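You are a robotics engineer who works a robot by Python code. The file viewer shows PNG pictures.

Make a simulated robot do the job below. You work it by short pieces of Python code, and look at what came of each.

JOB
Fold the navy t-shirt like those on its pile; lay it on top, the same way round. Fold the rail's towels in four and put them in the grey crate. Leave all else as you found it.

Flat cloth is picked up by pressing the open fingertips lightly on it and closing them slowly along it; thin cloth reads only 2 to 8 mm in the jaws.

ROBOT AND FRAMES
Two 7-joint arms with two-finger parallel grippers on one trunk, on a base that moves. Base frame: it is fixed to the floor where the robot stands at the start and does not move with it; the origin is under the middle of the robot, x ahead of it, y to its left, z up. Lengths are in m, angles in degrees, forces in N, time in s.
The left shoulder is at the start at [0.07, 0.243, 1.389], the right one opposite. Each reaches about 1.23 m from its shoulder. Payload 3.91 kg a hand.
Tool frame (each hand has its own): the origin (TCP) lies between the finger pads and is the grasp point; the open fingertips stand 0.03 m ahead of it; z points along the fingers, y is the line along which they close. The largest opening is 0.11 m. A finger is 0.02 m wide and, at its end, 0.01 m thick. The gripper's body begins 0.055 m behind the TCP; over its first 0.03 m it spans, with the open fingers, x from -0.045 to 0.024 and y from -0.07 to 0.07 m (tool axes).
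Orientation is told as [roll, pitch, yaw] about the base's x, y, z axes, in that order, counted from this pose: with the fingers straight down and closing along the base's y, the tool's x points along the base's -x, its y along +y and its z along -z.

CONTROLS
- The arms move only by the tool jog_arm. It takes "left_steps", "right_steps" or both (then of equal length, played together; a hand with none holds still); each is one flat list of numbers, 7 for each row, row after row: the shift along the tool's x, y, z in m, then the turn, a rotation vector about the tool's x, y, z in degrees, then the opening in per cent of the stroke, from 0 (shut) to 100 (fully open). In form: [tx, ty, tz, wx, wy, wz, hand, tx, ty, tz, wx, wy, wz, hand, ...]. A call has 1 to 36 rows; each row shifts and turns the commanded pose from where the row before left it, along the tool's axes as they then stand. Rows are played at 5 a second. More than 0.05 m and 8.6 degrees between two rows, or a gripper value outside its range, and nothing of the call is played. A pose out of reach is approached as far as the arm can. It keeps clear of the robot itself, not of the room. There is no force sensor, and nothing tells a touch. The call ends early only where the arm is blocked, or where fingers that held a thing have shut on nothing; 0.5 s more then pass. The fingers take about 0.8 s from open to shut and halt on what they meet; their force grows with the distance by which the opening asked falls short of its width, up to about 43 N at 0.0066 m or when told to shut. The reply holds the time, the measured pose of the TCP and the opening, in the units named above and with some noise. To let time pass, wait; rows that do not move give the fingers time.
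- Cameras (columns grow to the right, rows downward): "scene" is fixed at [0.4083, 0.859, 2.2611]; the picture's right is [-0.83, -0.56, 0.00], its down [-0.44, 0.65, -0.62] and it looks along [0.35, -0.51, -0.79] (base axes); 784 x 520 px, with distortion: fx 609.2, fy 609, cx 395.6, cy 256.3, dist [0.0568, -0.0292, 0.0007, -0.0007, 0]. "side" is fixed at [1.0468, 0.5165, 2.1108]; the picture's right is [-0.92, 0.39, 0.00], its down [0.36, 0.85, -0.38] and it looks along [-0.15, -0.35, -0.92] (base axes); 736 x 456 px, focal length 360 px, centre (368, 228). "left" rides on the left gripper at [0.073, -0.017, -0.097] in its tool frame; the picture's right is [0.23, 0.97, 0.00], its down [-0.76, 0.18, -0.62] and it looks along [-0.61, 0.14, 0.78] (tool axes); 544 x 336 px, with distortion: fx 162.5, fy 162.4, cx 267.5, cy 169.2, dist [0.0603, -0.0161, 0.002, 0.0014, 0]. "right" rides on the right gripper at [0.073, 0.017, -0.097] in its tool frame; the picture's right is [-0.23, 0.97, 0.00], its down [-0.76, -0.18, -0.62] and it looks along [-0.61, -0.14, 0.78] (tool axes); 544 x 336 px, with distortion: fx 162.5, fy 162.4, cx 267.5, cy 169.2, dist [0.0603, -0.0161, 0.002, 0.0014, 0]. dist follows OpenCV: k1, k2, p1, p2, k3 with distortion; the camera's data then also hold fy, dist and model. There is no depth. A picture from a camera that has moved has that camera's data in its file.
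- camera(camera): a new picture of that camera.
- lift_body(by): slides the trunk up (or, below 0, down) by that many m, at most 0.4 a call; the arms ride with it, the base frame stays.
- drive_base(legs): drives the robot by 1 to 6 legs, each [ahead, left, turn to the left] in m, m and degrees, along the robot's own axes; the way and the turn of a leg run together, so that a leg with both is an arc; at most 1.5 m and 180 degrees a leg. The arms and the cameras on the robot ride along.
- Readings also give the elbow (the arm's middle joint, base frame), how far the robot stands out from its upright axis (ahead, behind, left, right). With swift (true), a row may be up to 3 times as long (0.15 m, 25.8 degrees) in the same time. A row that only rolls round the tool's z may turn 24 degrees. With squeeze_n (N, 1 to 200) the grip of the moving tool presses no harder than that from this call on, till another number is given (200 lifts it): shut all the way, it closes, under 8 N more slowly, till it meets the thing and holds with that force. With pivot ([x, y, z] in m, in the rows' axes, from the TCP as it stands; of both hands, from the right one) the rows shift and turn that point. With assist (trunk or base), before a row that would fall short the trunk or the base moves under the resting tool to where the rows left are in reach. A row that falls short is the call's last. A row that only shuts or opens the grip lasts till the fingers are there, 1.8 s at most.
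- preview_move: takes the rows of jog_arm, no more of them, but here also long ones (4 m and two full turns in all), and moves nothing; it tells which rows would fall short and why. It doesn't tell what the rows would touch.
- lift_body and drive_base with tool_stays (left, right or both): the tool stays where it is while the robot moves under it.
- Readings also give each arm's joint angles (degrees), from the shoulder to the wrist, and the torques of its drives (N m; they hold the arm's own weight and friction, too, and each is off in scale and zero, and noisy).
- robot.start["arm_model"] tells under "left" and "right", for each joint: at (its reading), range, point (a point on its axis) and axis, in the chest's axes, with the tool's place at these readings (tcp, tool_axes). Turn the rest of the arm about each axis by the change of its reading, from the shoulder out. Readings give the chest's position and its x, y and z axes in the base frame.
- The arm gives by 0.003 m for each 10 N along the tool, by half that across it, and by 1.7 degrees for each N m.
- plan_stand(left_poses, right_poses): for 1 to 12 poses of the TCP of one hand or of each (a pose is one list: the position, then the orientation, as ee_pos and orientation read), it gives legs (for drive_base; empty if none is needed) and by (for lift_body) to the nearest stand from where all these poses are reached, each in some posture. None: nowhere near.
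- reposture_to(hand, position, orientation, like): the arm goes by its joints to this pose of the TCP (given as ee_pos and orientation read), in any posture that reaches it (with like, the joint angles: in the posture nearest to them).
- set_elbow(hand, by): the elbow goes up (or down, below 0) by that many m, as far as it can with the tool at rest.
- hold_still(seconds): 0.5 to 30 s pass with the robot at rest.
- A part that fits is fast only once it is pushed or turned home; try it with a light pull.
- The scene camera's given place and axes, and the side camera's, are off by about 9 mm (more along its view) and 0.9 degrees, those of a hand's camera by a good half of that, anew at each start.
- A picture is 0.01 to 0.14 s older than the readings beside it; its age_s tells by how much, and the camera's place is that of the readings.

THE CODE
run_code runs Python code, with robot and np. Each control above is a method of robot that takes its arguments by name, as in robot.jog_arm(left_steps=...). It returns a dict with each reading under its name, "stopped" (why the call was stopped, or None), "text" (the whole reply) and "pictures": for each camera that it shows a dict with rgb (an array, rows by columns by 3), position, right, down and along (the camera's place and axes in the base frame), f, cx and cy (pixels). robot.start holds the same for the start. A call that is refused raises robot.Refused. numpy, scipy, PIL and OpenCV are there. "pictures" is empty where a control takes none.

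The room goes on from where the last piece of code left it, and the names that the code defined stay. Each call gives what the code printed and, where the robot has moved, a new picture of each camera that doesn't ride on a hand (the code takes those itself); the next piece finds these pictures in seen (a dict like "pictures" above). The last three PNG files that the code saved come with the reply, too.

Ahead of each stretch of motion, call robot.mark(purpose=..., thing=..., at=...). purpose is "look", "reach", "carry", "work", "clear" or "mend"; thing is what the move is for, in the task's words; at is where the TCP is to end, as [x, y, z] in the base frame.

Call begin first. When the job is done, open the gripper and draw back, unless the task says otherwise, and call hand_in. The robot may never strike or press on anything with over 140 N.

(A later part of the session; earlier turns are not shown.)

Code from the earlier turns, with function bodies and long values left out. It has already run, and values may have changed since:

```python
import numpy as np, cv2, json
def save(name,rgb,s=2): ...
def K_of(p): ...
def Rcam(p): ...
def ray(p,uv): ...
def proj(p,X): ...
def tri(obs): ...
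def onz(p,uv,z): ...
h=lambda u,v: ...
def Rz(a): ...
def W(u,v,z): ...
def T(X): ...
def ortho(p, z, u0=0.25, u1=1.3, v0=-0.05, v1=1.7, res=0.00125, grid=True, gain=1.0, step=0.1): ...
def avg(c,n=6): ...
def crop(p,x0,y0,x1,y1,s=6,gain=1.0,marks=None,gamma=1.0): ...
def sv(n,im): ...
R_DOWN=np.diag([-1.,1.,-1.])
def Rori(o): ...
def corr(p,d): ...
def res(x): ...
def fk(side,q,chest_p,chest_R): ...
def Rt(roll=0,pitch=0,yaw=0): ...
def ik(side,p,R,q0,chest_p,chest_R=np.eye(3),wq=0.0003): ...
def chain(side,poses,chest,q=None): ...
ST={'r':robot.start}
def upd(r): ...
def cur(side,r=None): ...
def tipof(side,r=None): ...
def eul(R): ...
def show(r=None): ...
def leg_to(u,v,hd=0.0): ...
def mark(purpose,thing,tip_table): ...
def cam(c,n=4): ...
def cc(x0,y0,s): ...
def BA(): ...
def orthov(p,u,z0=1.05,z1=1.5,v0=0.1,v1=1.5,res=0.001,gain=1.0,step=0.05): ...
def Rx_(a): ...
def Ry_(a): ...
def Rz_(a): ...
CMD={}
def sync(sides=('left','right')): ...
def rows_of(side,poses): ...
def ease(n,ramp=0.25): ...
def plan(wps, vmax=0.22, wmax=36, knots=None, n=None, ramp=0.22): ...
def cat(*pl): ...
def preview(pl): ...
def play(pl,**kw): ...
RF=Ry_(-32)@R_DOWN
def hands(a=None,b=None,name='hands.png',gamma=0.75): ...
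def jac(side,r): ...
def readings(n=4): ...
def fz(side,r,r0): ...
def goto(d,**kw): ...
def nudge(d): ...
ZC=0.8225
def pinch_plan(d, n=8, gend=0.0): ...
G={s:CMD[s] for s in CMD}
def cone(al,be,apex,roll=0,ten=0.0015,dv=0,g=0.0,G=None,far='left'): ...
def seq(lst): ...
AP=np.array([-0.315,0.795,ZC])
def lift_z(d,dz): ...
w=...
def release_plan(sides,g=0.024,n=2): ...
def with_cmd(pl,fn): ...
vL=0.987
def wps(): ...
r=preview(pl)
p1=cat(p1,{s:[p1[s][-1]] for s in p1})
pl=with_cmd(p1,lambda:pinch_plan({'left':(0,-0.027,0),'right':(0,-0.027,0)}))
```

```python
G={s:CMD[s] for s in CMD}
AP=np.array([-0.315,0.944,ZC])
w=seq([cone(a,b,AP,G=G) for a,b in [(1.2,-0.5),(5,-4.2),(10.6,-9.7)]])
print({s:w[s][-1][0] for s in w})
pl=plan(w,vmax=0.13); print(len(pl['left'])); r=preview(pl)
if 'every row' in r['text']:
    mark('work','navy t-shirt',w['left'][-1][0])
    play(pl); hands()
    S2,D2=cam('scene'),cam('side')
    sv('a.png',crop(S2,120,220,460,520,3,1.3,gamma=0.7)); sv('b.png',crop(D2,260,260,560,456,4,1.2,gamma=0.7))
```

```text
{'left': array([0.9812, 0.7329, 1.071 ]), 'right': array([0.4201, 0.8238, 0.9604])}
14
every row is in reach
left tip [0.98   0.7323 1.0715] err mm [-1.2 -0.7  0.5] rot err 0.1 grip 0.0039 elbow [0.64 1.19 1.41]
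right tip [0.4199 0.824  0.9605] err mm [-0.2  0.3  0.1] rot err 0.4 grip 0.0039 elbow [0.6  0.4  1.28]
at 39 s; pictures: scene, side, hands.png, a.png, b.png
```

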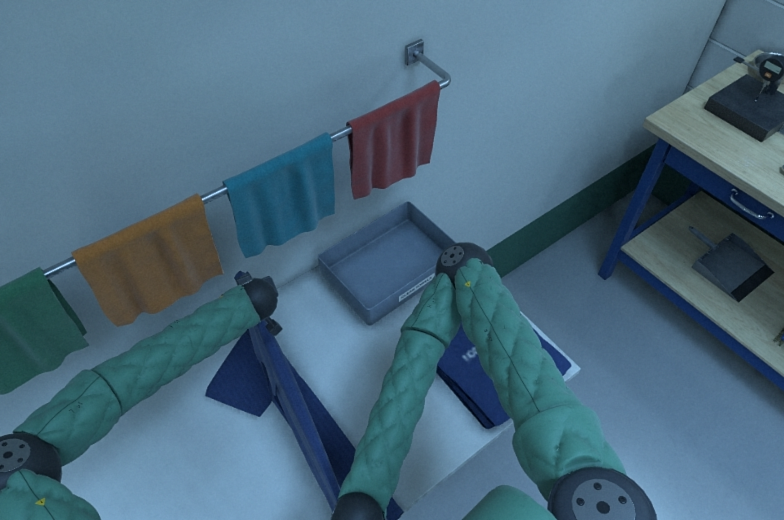

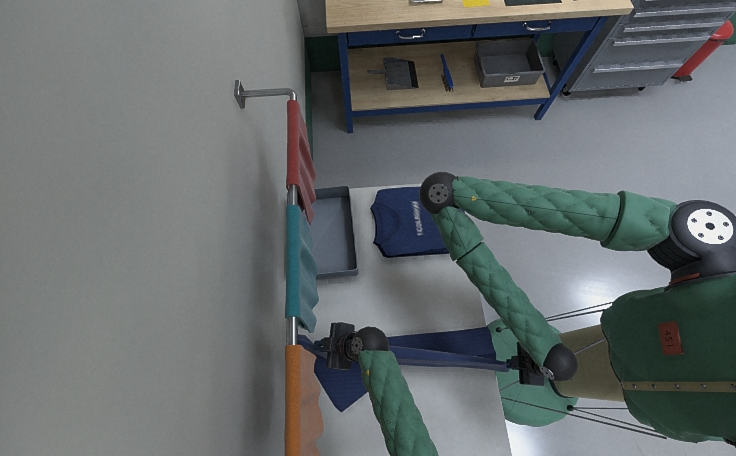

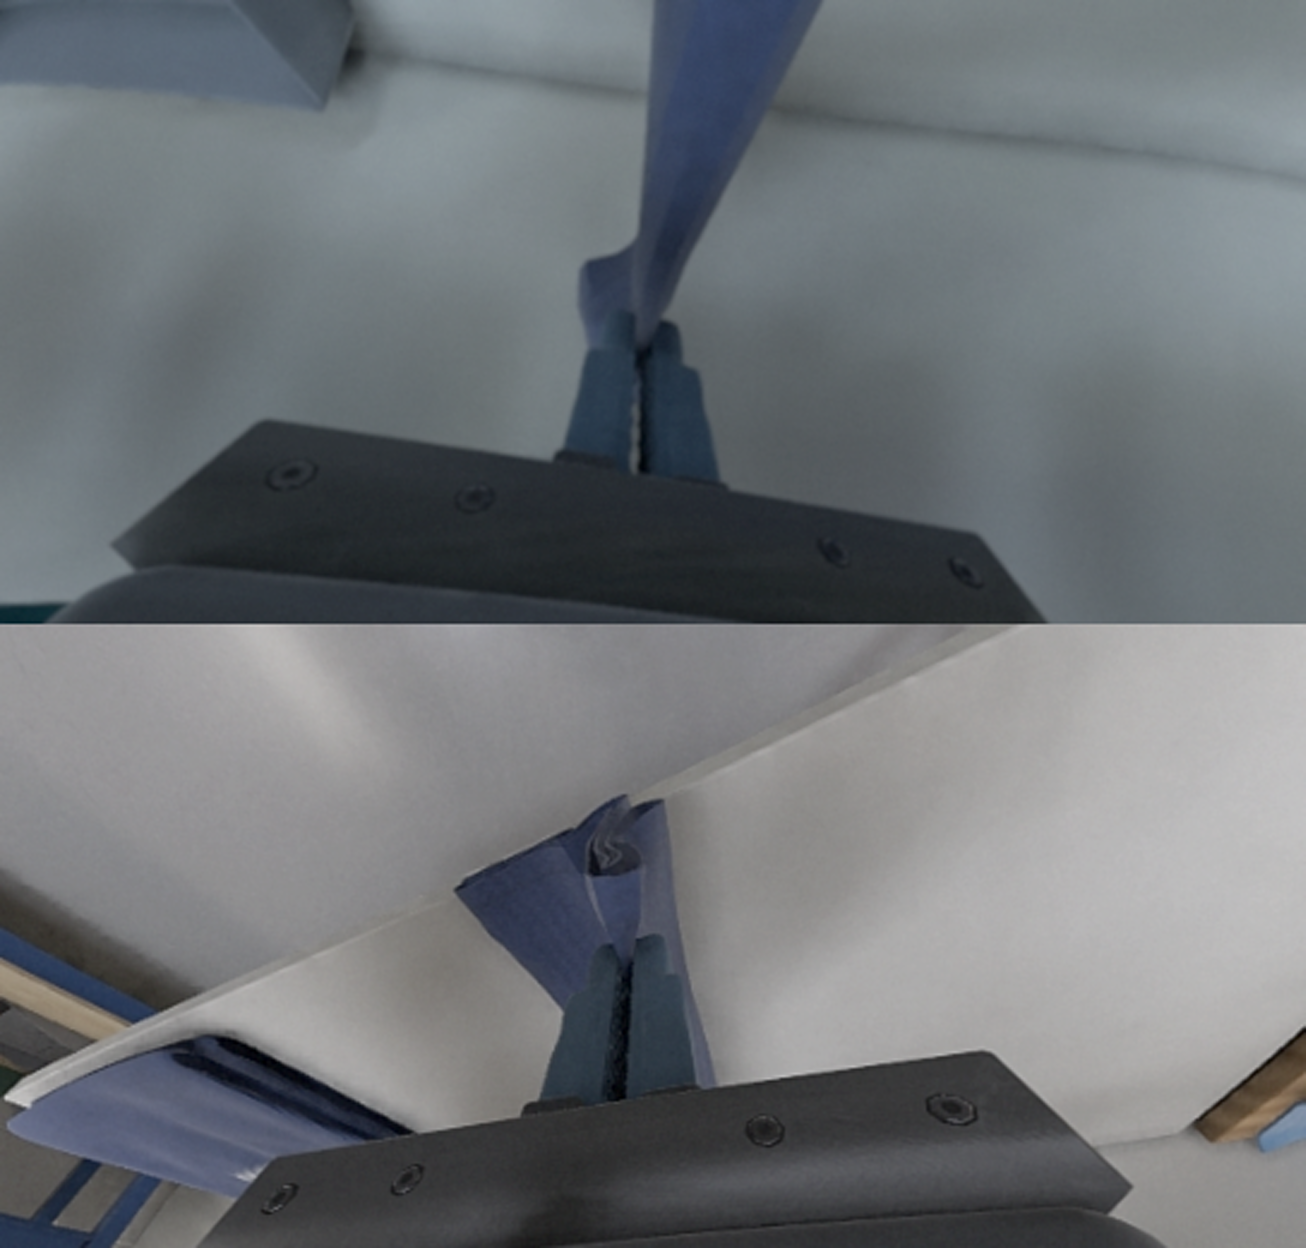

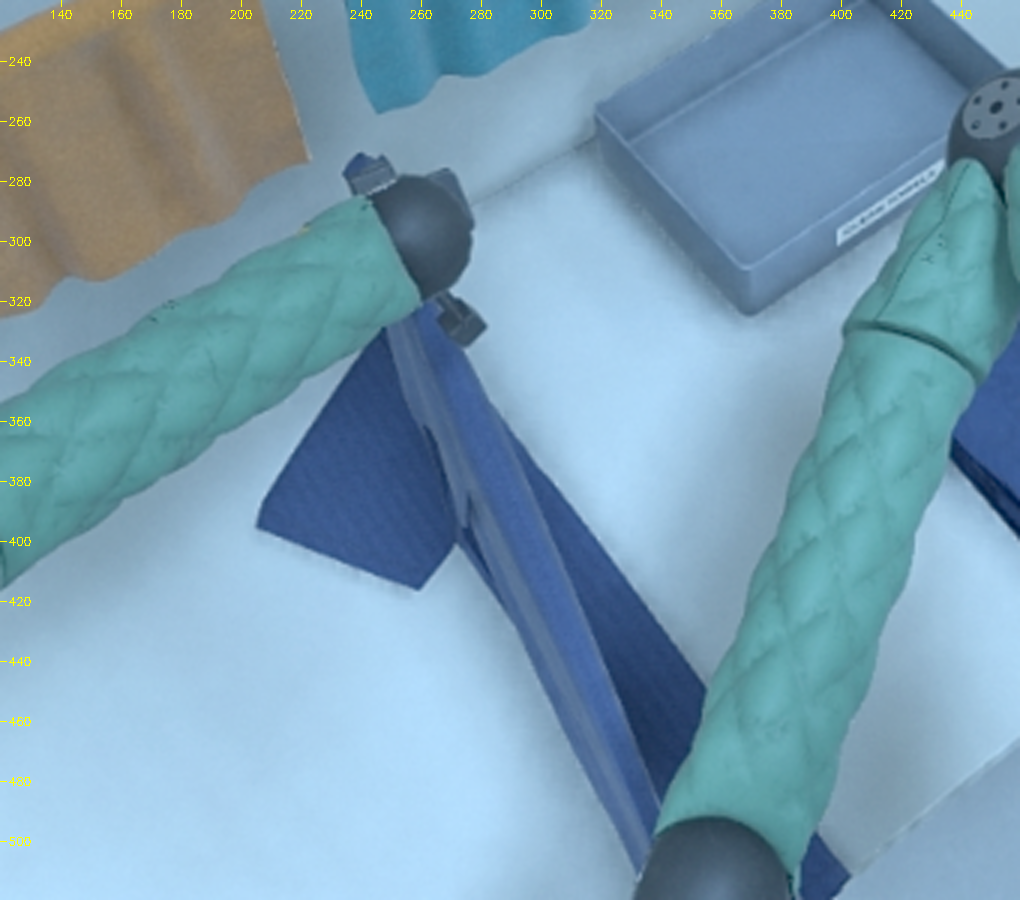

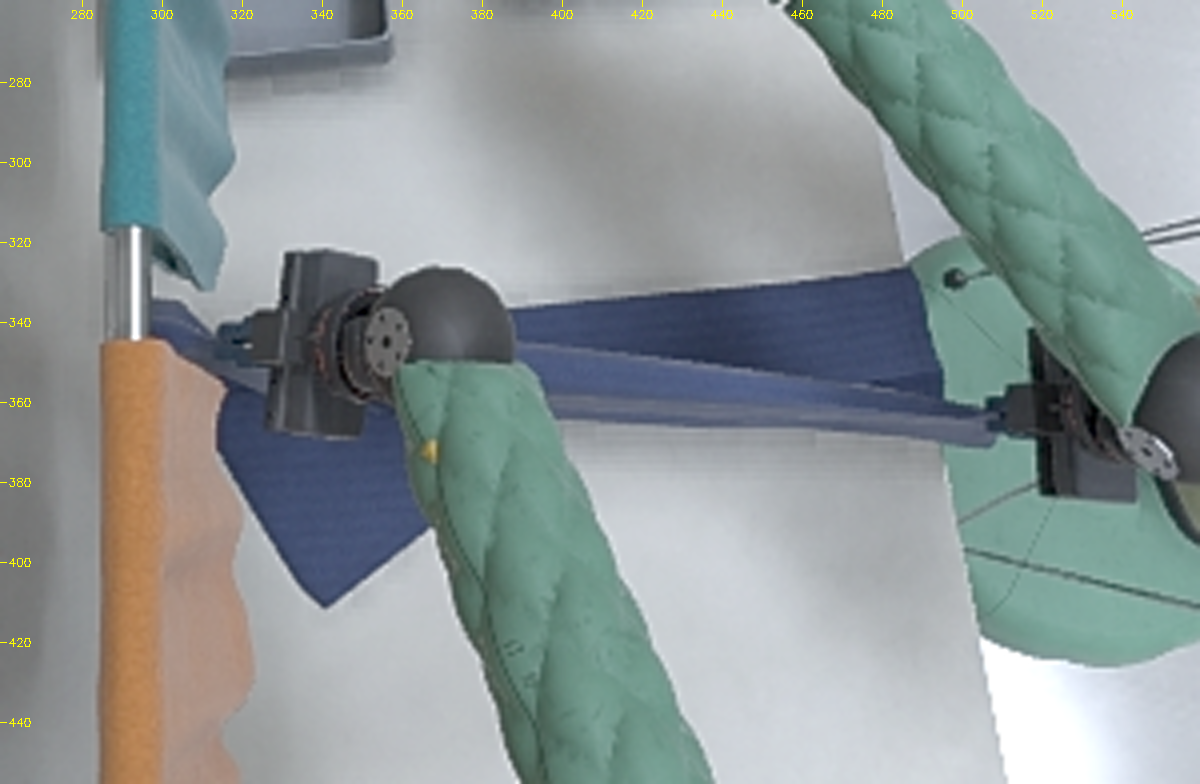

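```python
w=seq([cone(9.3,-7.5,AP,G=G),cone(5.2,-3.5,AP,roll=-6,G=G),lift_z(cone(1.8,-0.9,AP,roll=-17,G=G),0.006),lift_z(cone(0,0,AP,roll=-25,dv=0.006,ten=0.0005,G=G),0.014)])
print({s:[x[0] for x in w[s]] for s in w})
pl=plan(w,vmax=0.11); print(len(pl['left'])); r=preview(pl)
if 'every row' in r['text']:
    mark('work','navy t-shirt',w['left'][-1][0])
    play(pl); hands()
    S2,D2=cam('scene'),cam('side')
    sv('a.png',np.hstack([ortho(S2,ZC,0.35,1.15,0.6,1.15,0.001,step=0.05,gain=1.5),ortho(D2,ZC,0.35,1.15,0.6,1.05,0.001,step=0.05,gain=1.4)]))
```

```text
{'left': [array([0.9936, 0.7822, 1.0411]), array([1.0139, 0.8731, 0.9463]), array([1.0208, 0.9334, 0.8732]), array([1.0205, 0.9604, 0.8392])], 'right': [array([0.4271, 0.8517, 0.9434]), array([0.4384, 0.9033, 0.8897]), array([0.4422, 0.9375, 0.8508]), array([0.4435, 0.9554, 0.835 ])]}
17
every row is in reach
left tip [1.0207 0.9628 0.8398] err mm [0.2 2.5 0.6] rot err 0.3 grip 0.0039 elbow [0.58 1.34 1.27]
right tip [0.4443 0.956  0.8352] err mm [0.8 0.6 0.2] rot err 0.4 grip 0.0035 elbow [0.62 0.62 1.21]
at 44 s; pictures: scene, side, hands.png, a.png
```

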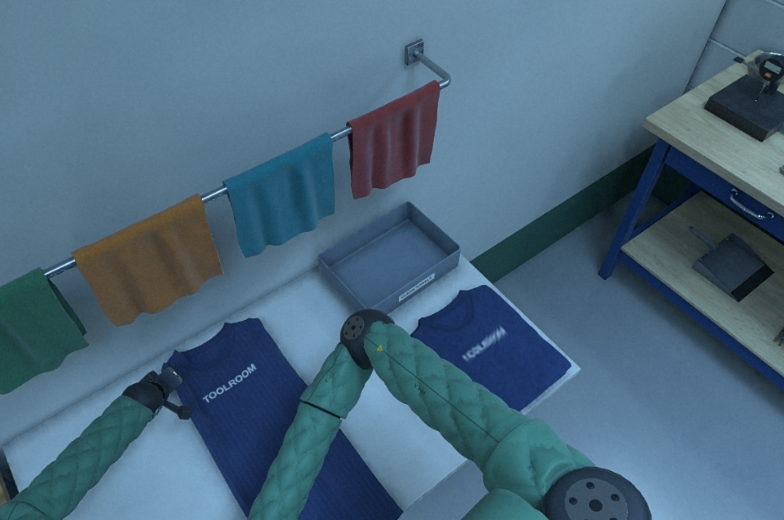

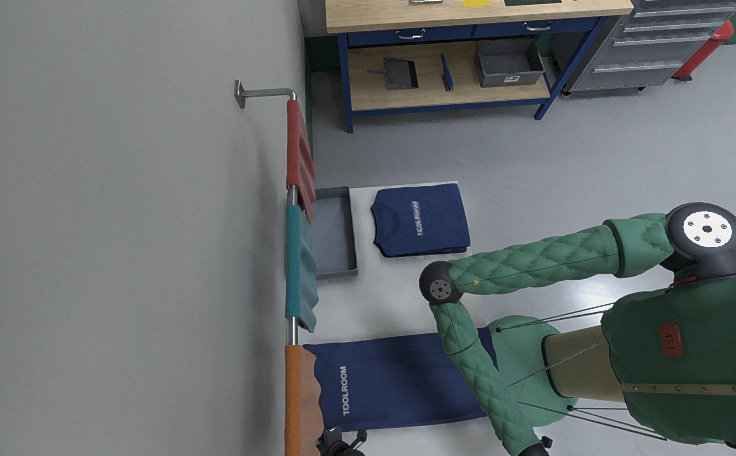

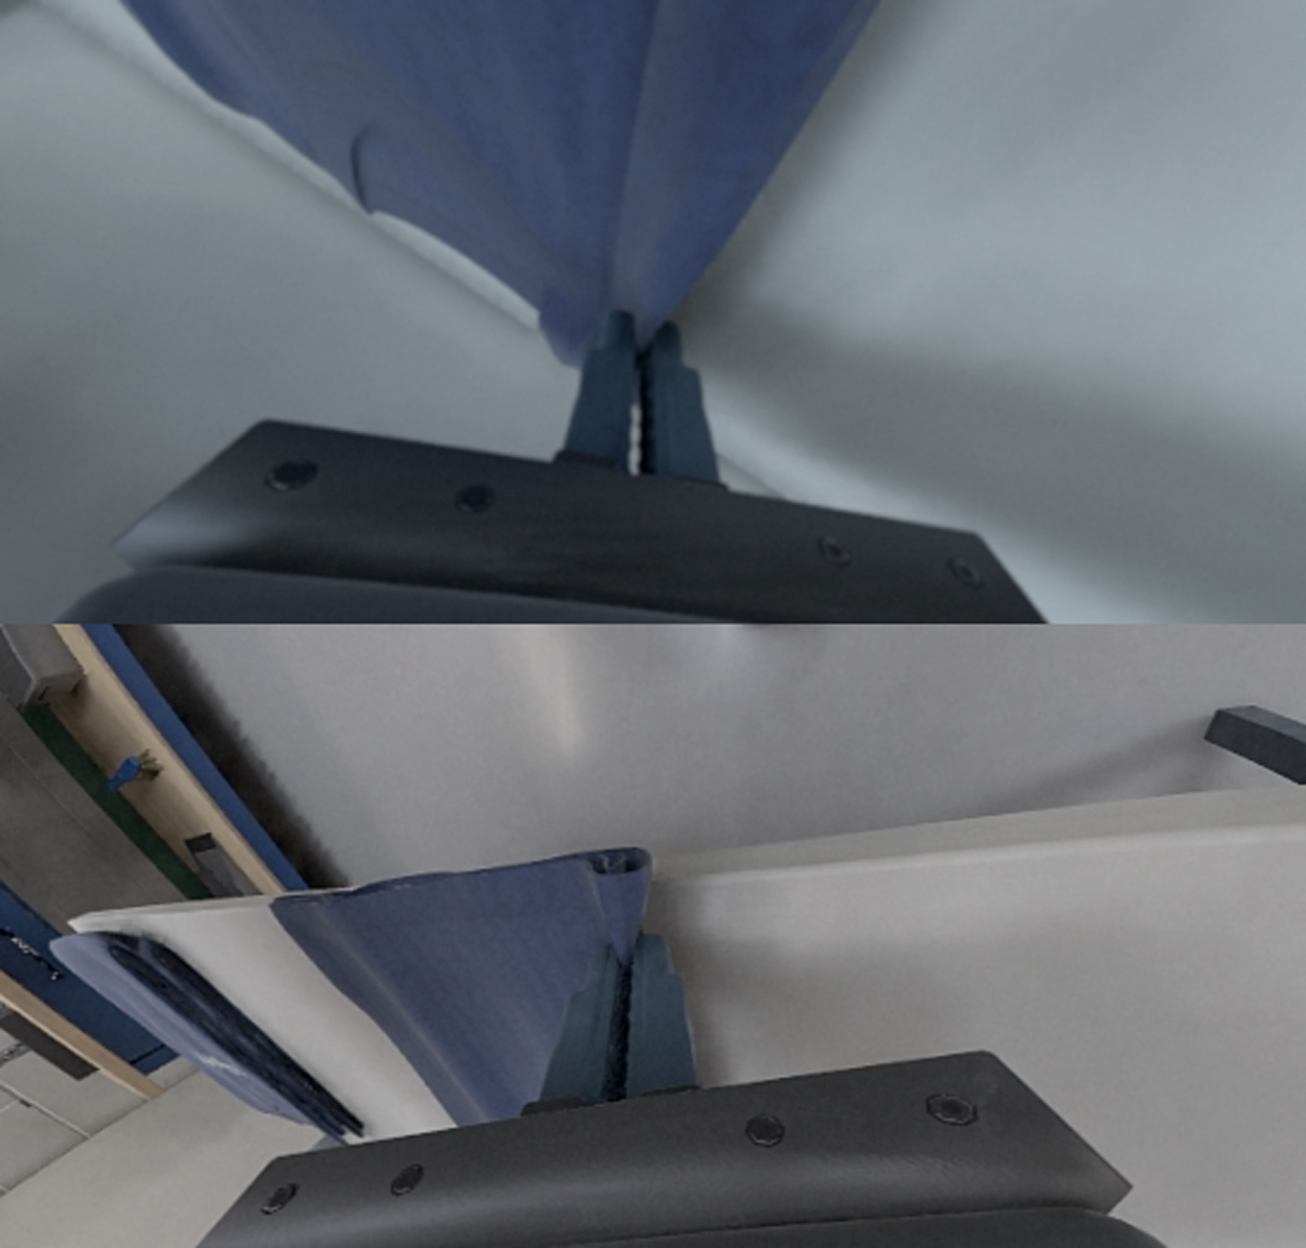

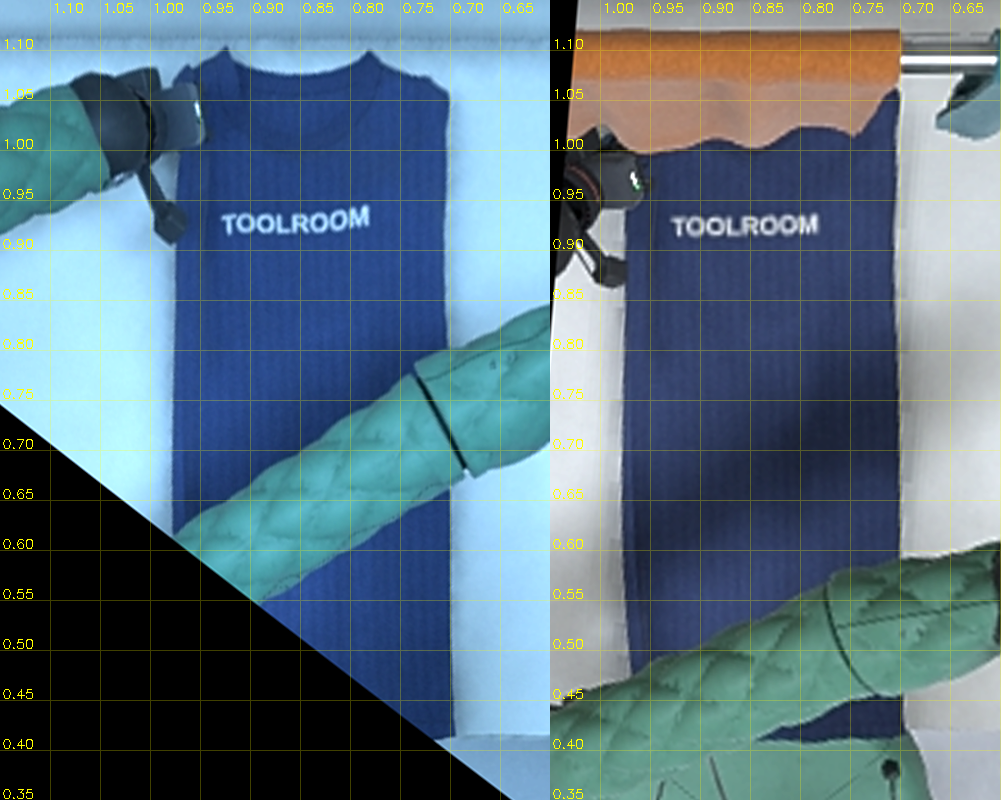

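```python
RY=Rz_(-90)@R_DOWN
UM=0.741
def wps():
    w={}
    t,R,g=CMD['left']
    w['left']=[(t+np.array([-0.005,0.025,0.038]),R,0.026),((0.90,0.985,0.905),Rz_(-42)@Rx_(-12)@Ry_(-15)@R_DOWN,0.045),((UM,0.940,ZC+0.035),RY,0.06)]
    t,R,g=CMD['right']
    w['right']=[(t+np.array([0,0.025,0.040]),R,0.026),((0.58,0.85,0.905),Rz_(-42)@Rx_(-12)@R_DOWN,0.045),((UM,0.738,ZC+0.035),RY,0.06)]
    return plan(w,vmax=0.18)
pl=with_cmd(release_plan(['left','right'],n=3),wps); print(len(pl['left'])); r=preview(pl)
if 'every row' in r['text']:
    mark('reach','navy t-shirt',(UM,0.738,ZC+0.065))
    play(pl); show()
    L3,R3=cam('left'),cam('right'); hands(L3,R3)
    S2,D2=cam('scene'),cam('side')
    sv('a.png',np.hstack([ortho(S2,ZC+.004,0.35,1.15,0.6,1.1,0.001,step=0.05,gain=1.5),ortho(D2,ZC+.004,0.35,1.15,0.6,1.05,0.001,step=0.05,gain=1.4),ortho(L3,ZC+.004,0.35,1.15,0.6,1.1,0.001,step=0.05,gain=1.4)]))
```

```text
20
every row is in reach
left tip [0.7402 0.94   0.8577] err mm [-0.8 -0.   0.2] rot err 0.1 grip 0.0593 elbow [0.6  1.33 1.38]
right tip [0.7412 0.7378 0.8579] err mm [ 0.2 -0.2  0.4] rot err 0.3 grip 0.0597 elbow [0.53 0.3  1.24]
left tip [0.7402 0.94   0.8577] eul [  0.    0.1 -90. ] grip 0.0593 q [91.0, 29.1, -126.2, 103.3, 80.9, -55.0, -13.0] tq [50.1, -0.15, 15.84, -0.45, 0.29, 0.13, 0.01] elbow [0.6  1.33 1.38]
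right tip [0.7412 0.7378 0.8579] eul [ -0.1   0.3 -90.1] grip 0.0597 q [70.8, 37.9, -98.9, 103.6, -110.7, 73.7, -20.0] tq [41.86, 0.22, 19.03, 5.33, -0.07, 0.01, 0.49] elbow [0.53 0.3  1.24]
t 49.5 base [0.0432 0.8472] 0.0 chest [0.0557 0.8477 1.3881]
at 49 s; pictures: scene, side, hands.png, a.png
```

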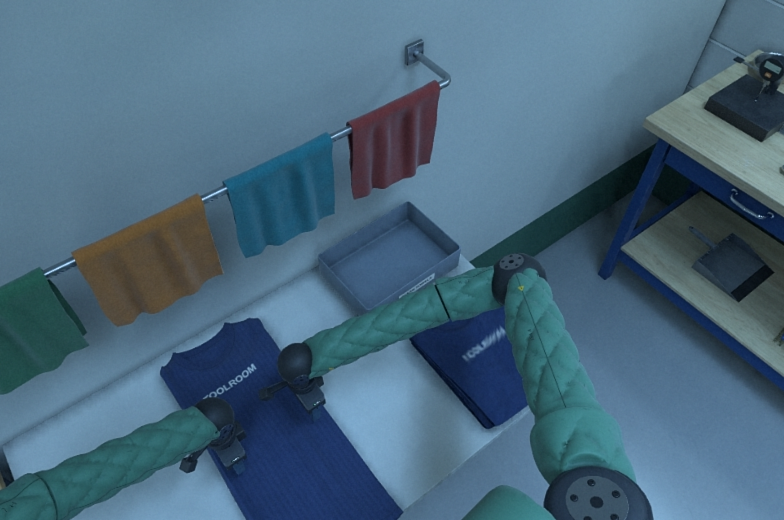

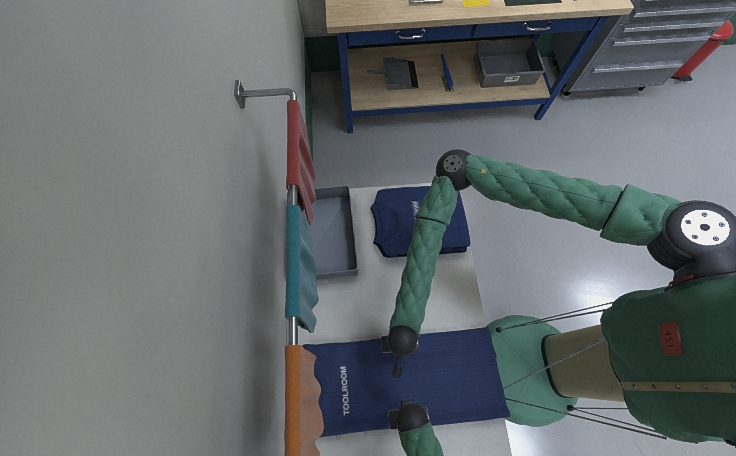

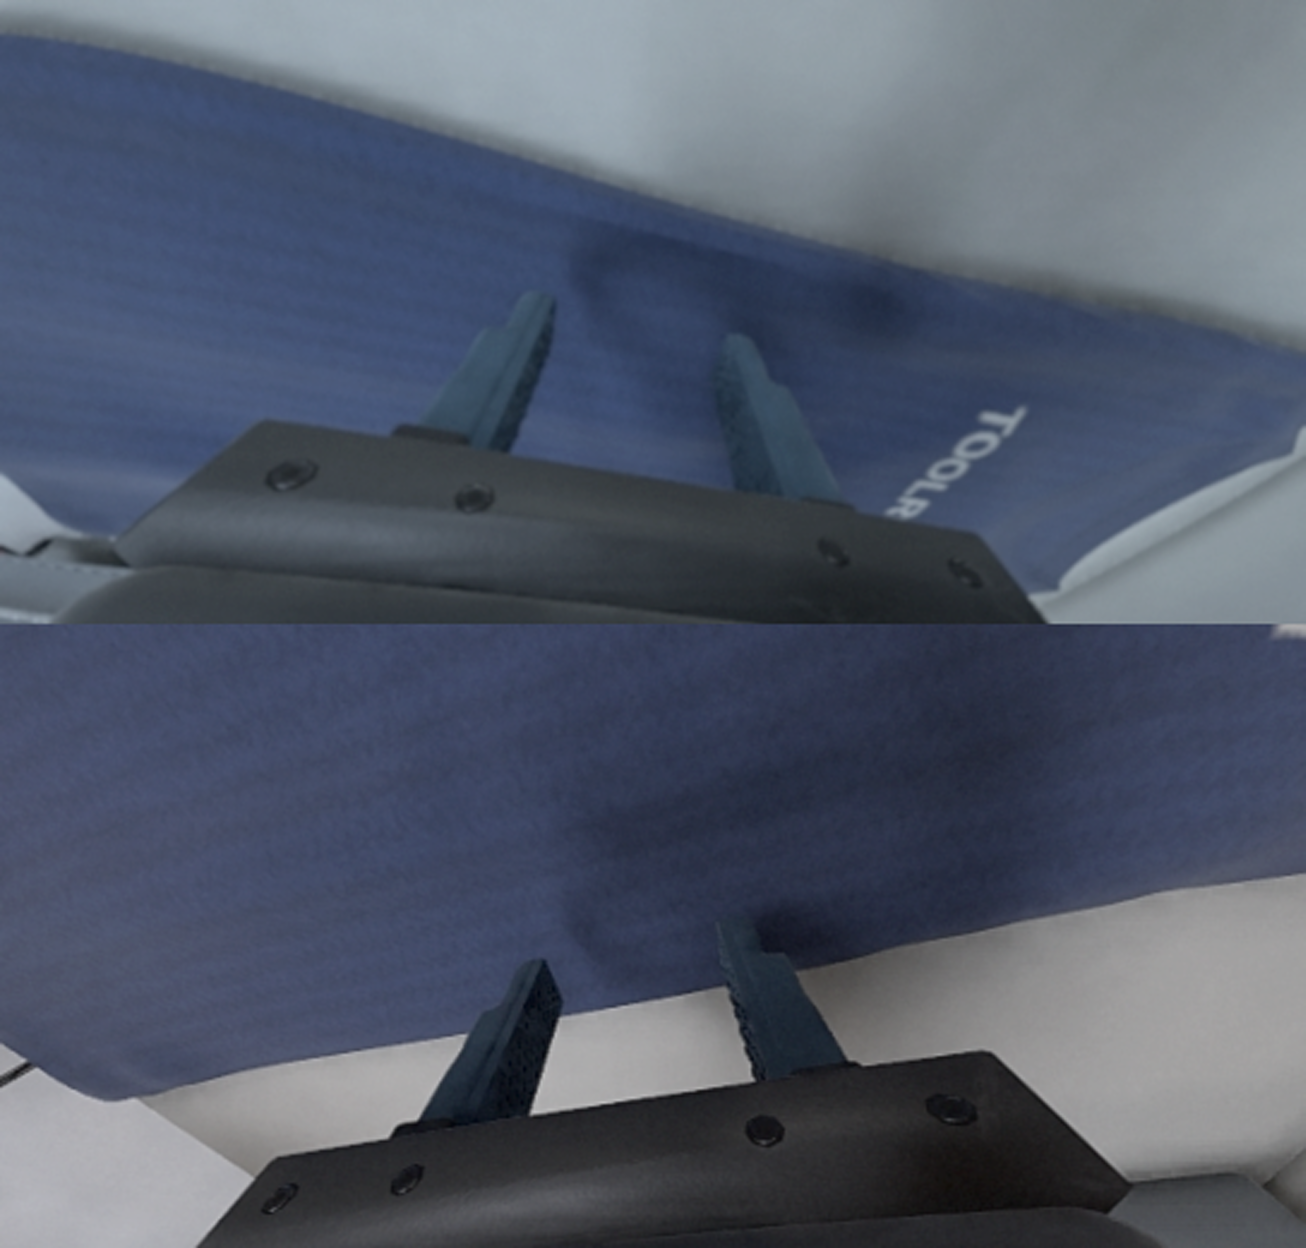

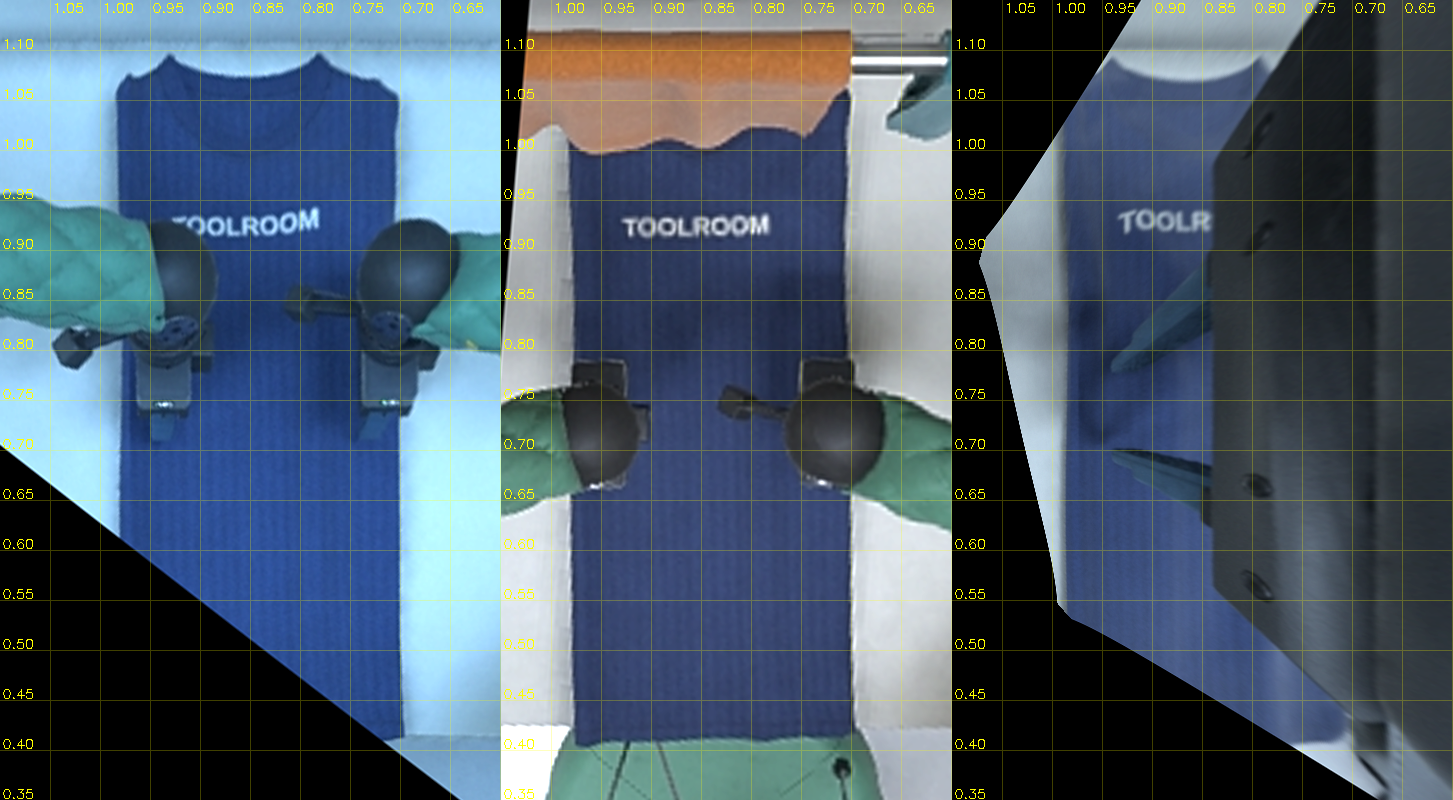

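```python
UM=0.739
mark('reach','navy t-shirt',(UM,0.738,ZC+0.03))
r0=ST['r']
p1=plan({'left':[((UM,0.942,0.8225),RY,0.06)],'right':[((UM,0.738,0.8225),RY,0.06)]},vmax=0.05)
p1=cat(p1,{s:[p1[s][-1]] for s in p1})
pl=with_cmd(p1,lambda:pinch_plan({'left':(0,0,0),'right':(0,0,0)}))
r=play(pl); print([fz(s,r,r0) for s in ('left','right')]); hands()
S2=cam('scene'); sv('a.png',crop(S2,120,280,440,520,4,1.3,gamma=0.7))
```

```text
left tip [0.7387 0.942  0.8246] err mm [-0.3 -0.   2.1] rot err 0.2 grip 0.007 elbow [0.59 1.33 1.34]
right tip [0.7395 0.7385 0.8249] err mm [0.5 0.5 2.4] rot err 0.4 grip 0.0062 elbow [0.53 0.31 1.22]
[5.593060662978253, 4.410460616410495]
at 55 s; pictures: scene, side, hands.png, a.png
```

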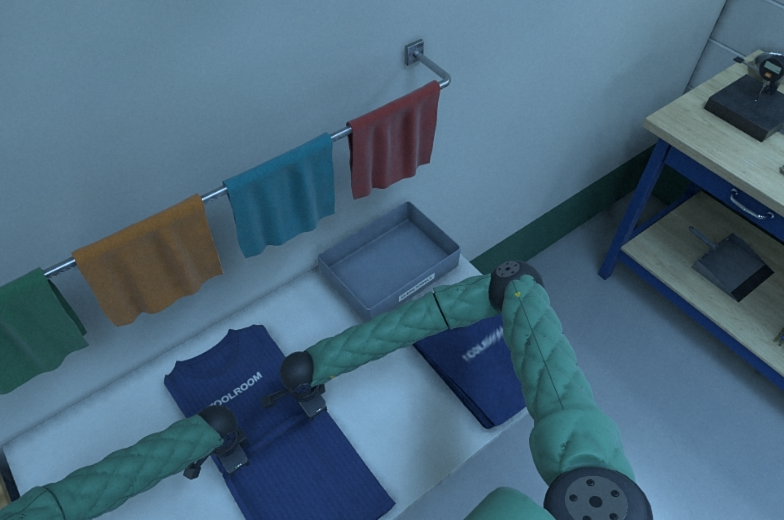

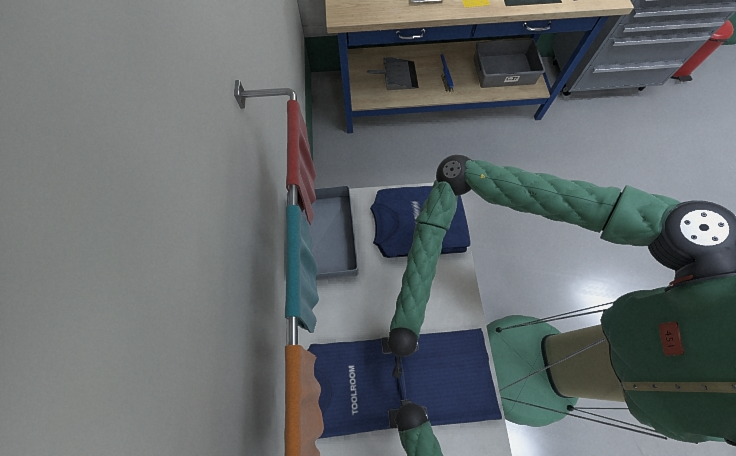

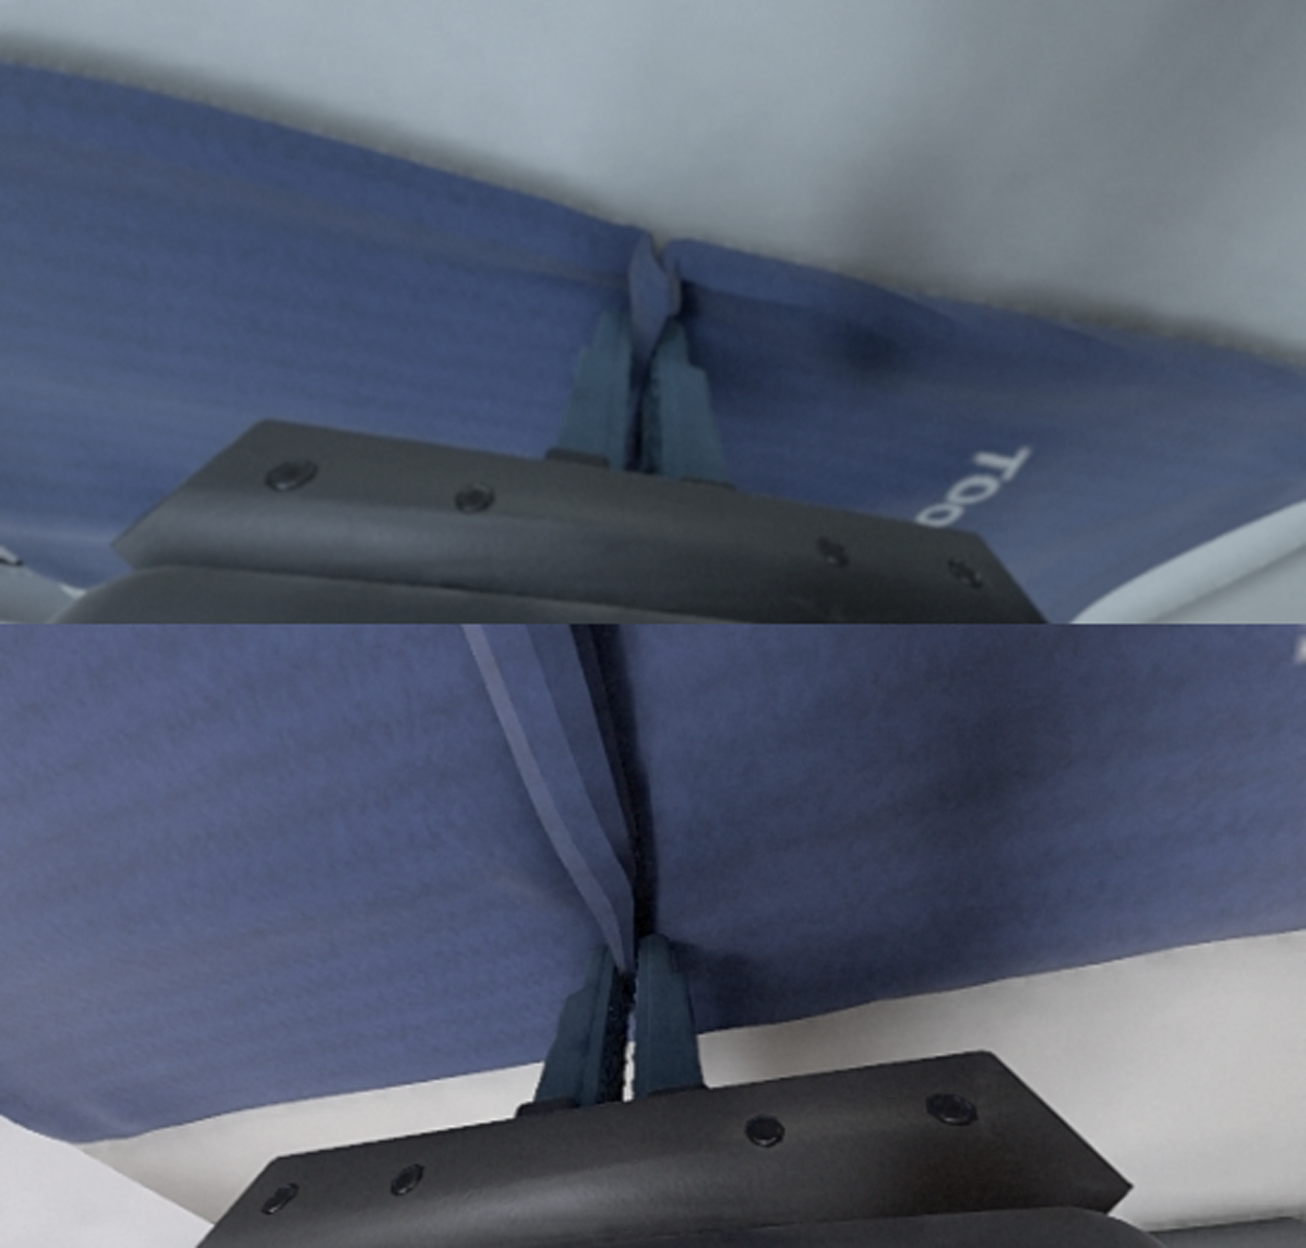

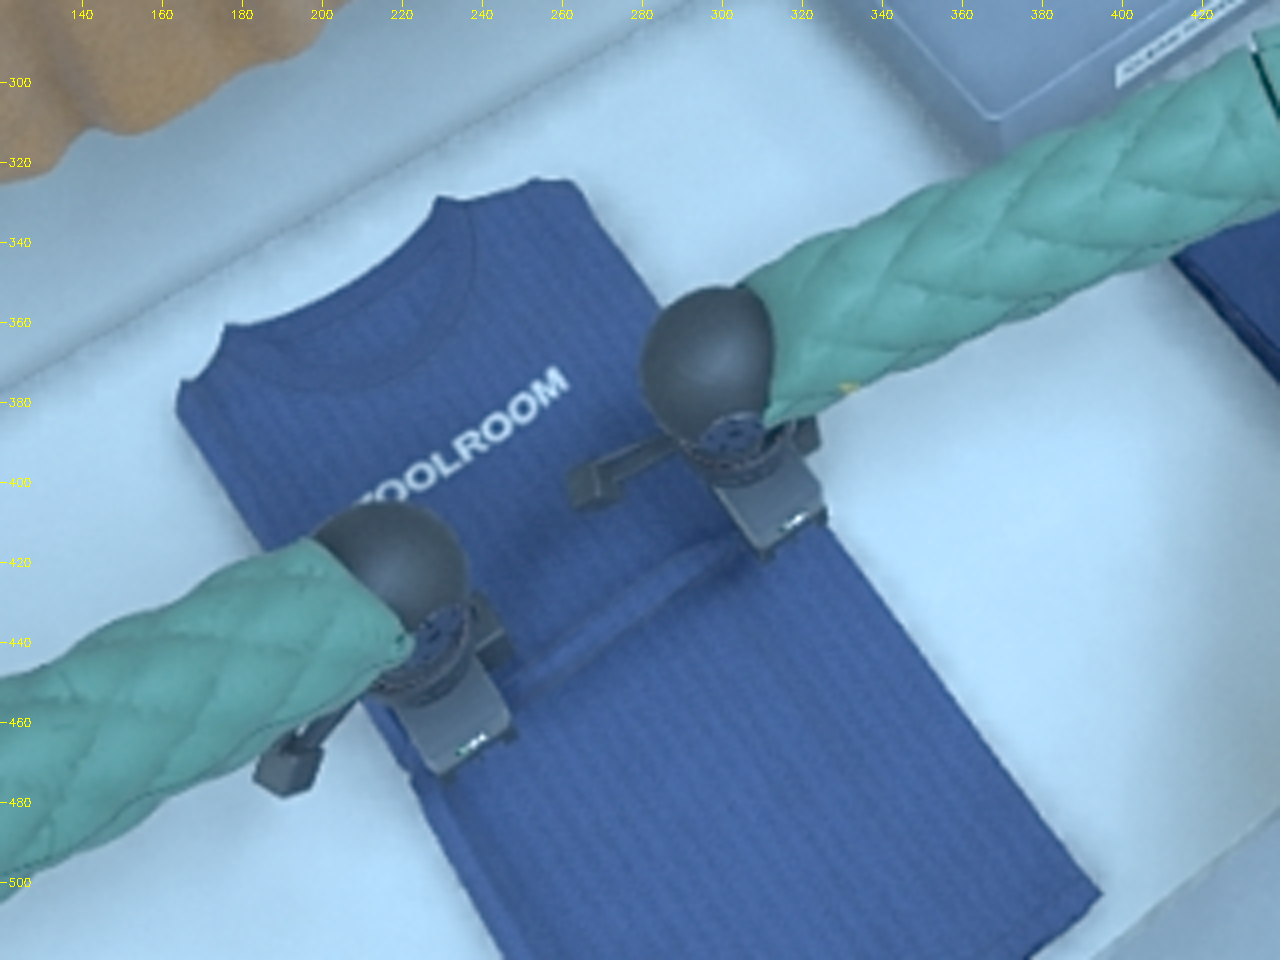

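```python
def pair(u,v,z,R,half,g=0.0):
    return {'left':((u,v+half,z),R,g),'right':((u,v-half,z),R,g)}
VM=0.84; HF=0.103
w=seq([pair(UM+0.002,VM,0.86,RY,HF),pair(0.78,VM,1.05,RY,HF),pair(0.795,VM,1.205,RY,HF)])
pl=plan(w,vmax=0.15); print(len(pl['left'])); r=preview(pl)
if 'every row' in r['text']:
    mark('carry','navy t-shirt',(0.795,VM-HF,1.235))
    play(pl); hands()
    S2,D2=cam('scene'),cam('side')
    sv('a.png',crop(S2,120,250,400,520,4,1.3,gamma=0.7)); sv('b.png',crop(D2,280,280,500,456,5,1.2,gamma=0.7))
```

```text
14
every row is in reach
left tip [0.7942 0.9436 1.2053] err mm [-0.8  0.6  0.3] rot err 0.2 grip 0.007 elbow [0.55 1.38 1.53]
right tip [0.7961 0.737  1.2057] err mm [ 1.1 -0.   0.7] rot err 0.2 grip 0.0062 elbow [0.55 0.29 1.4 ]
at 60 s; pictures: scene, side, hands.png, a.png, b.png
```

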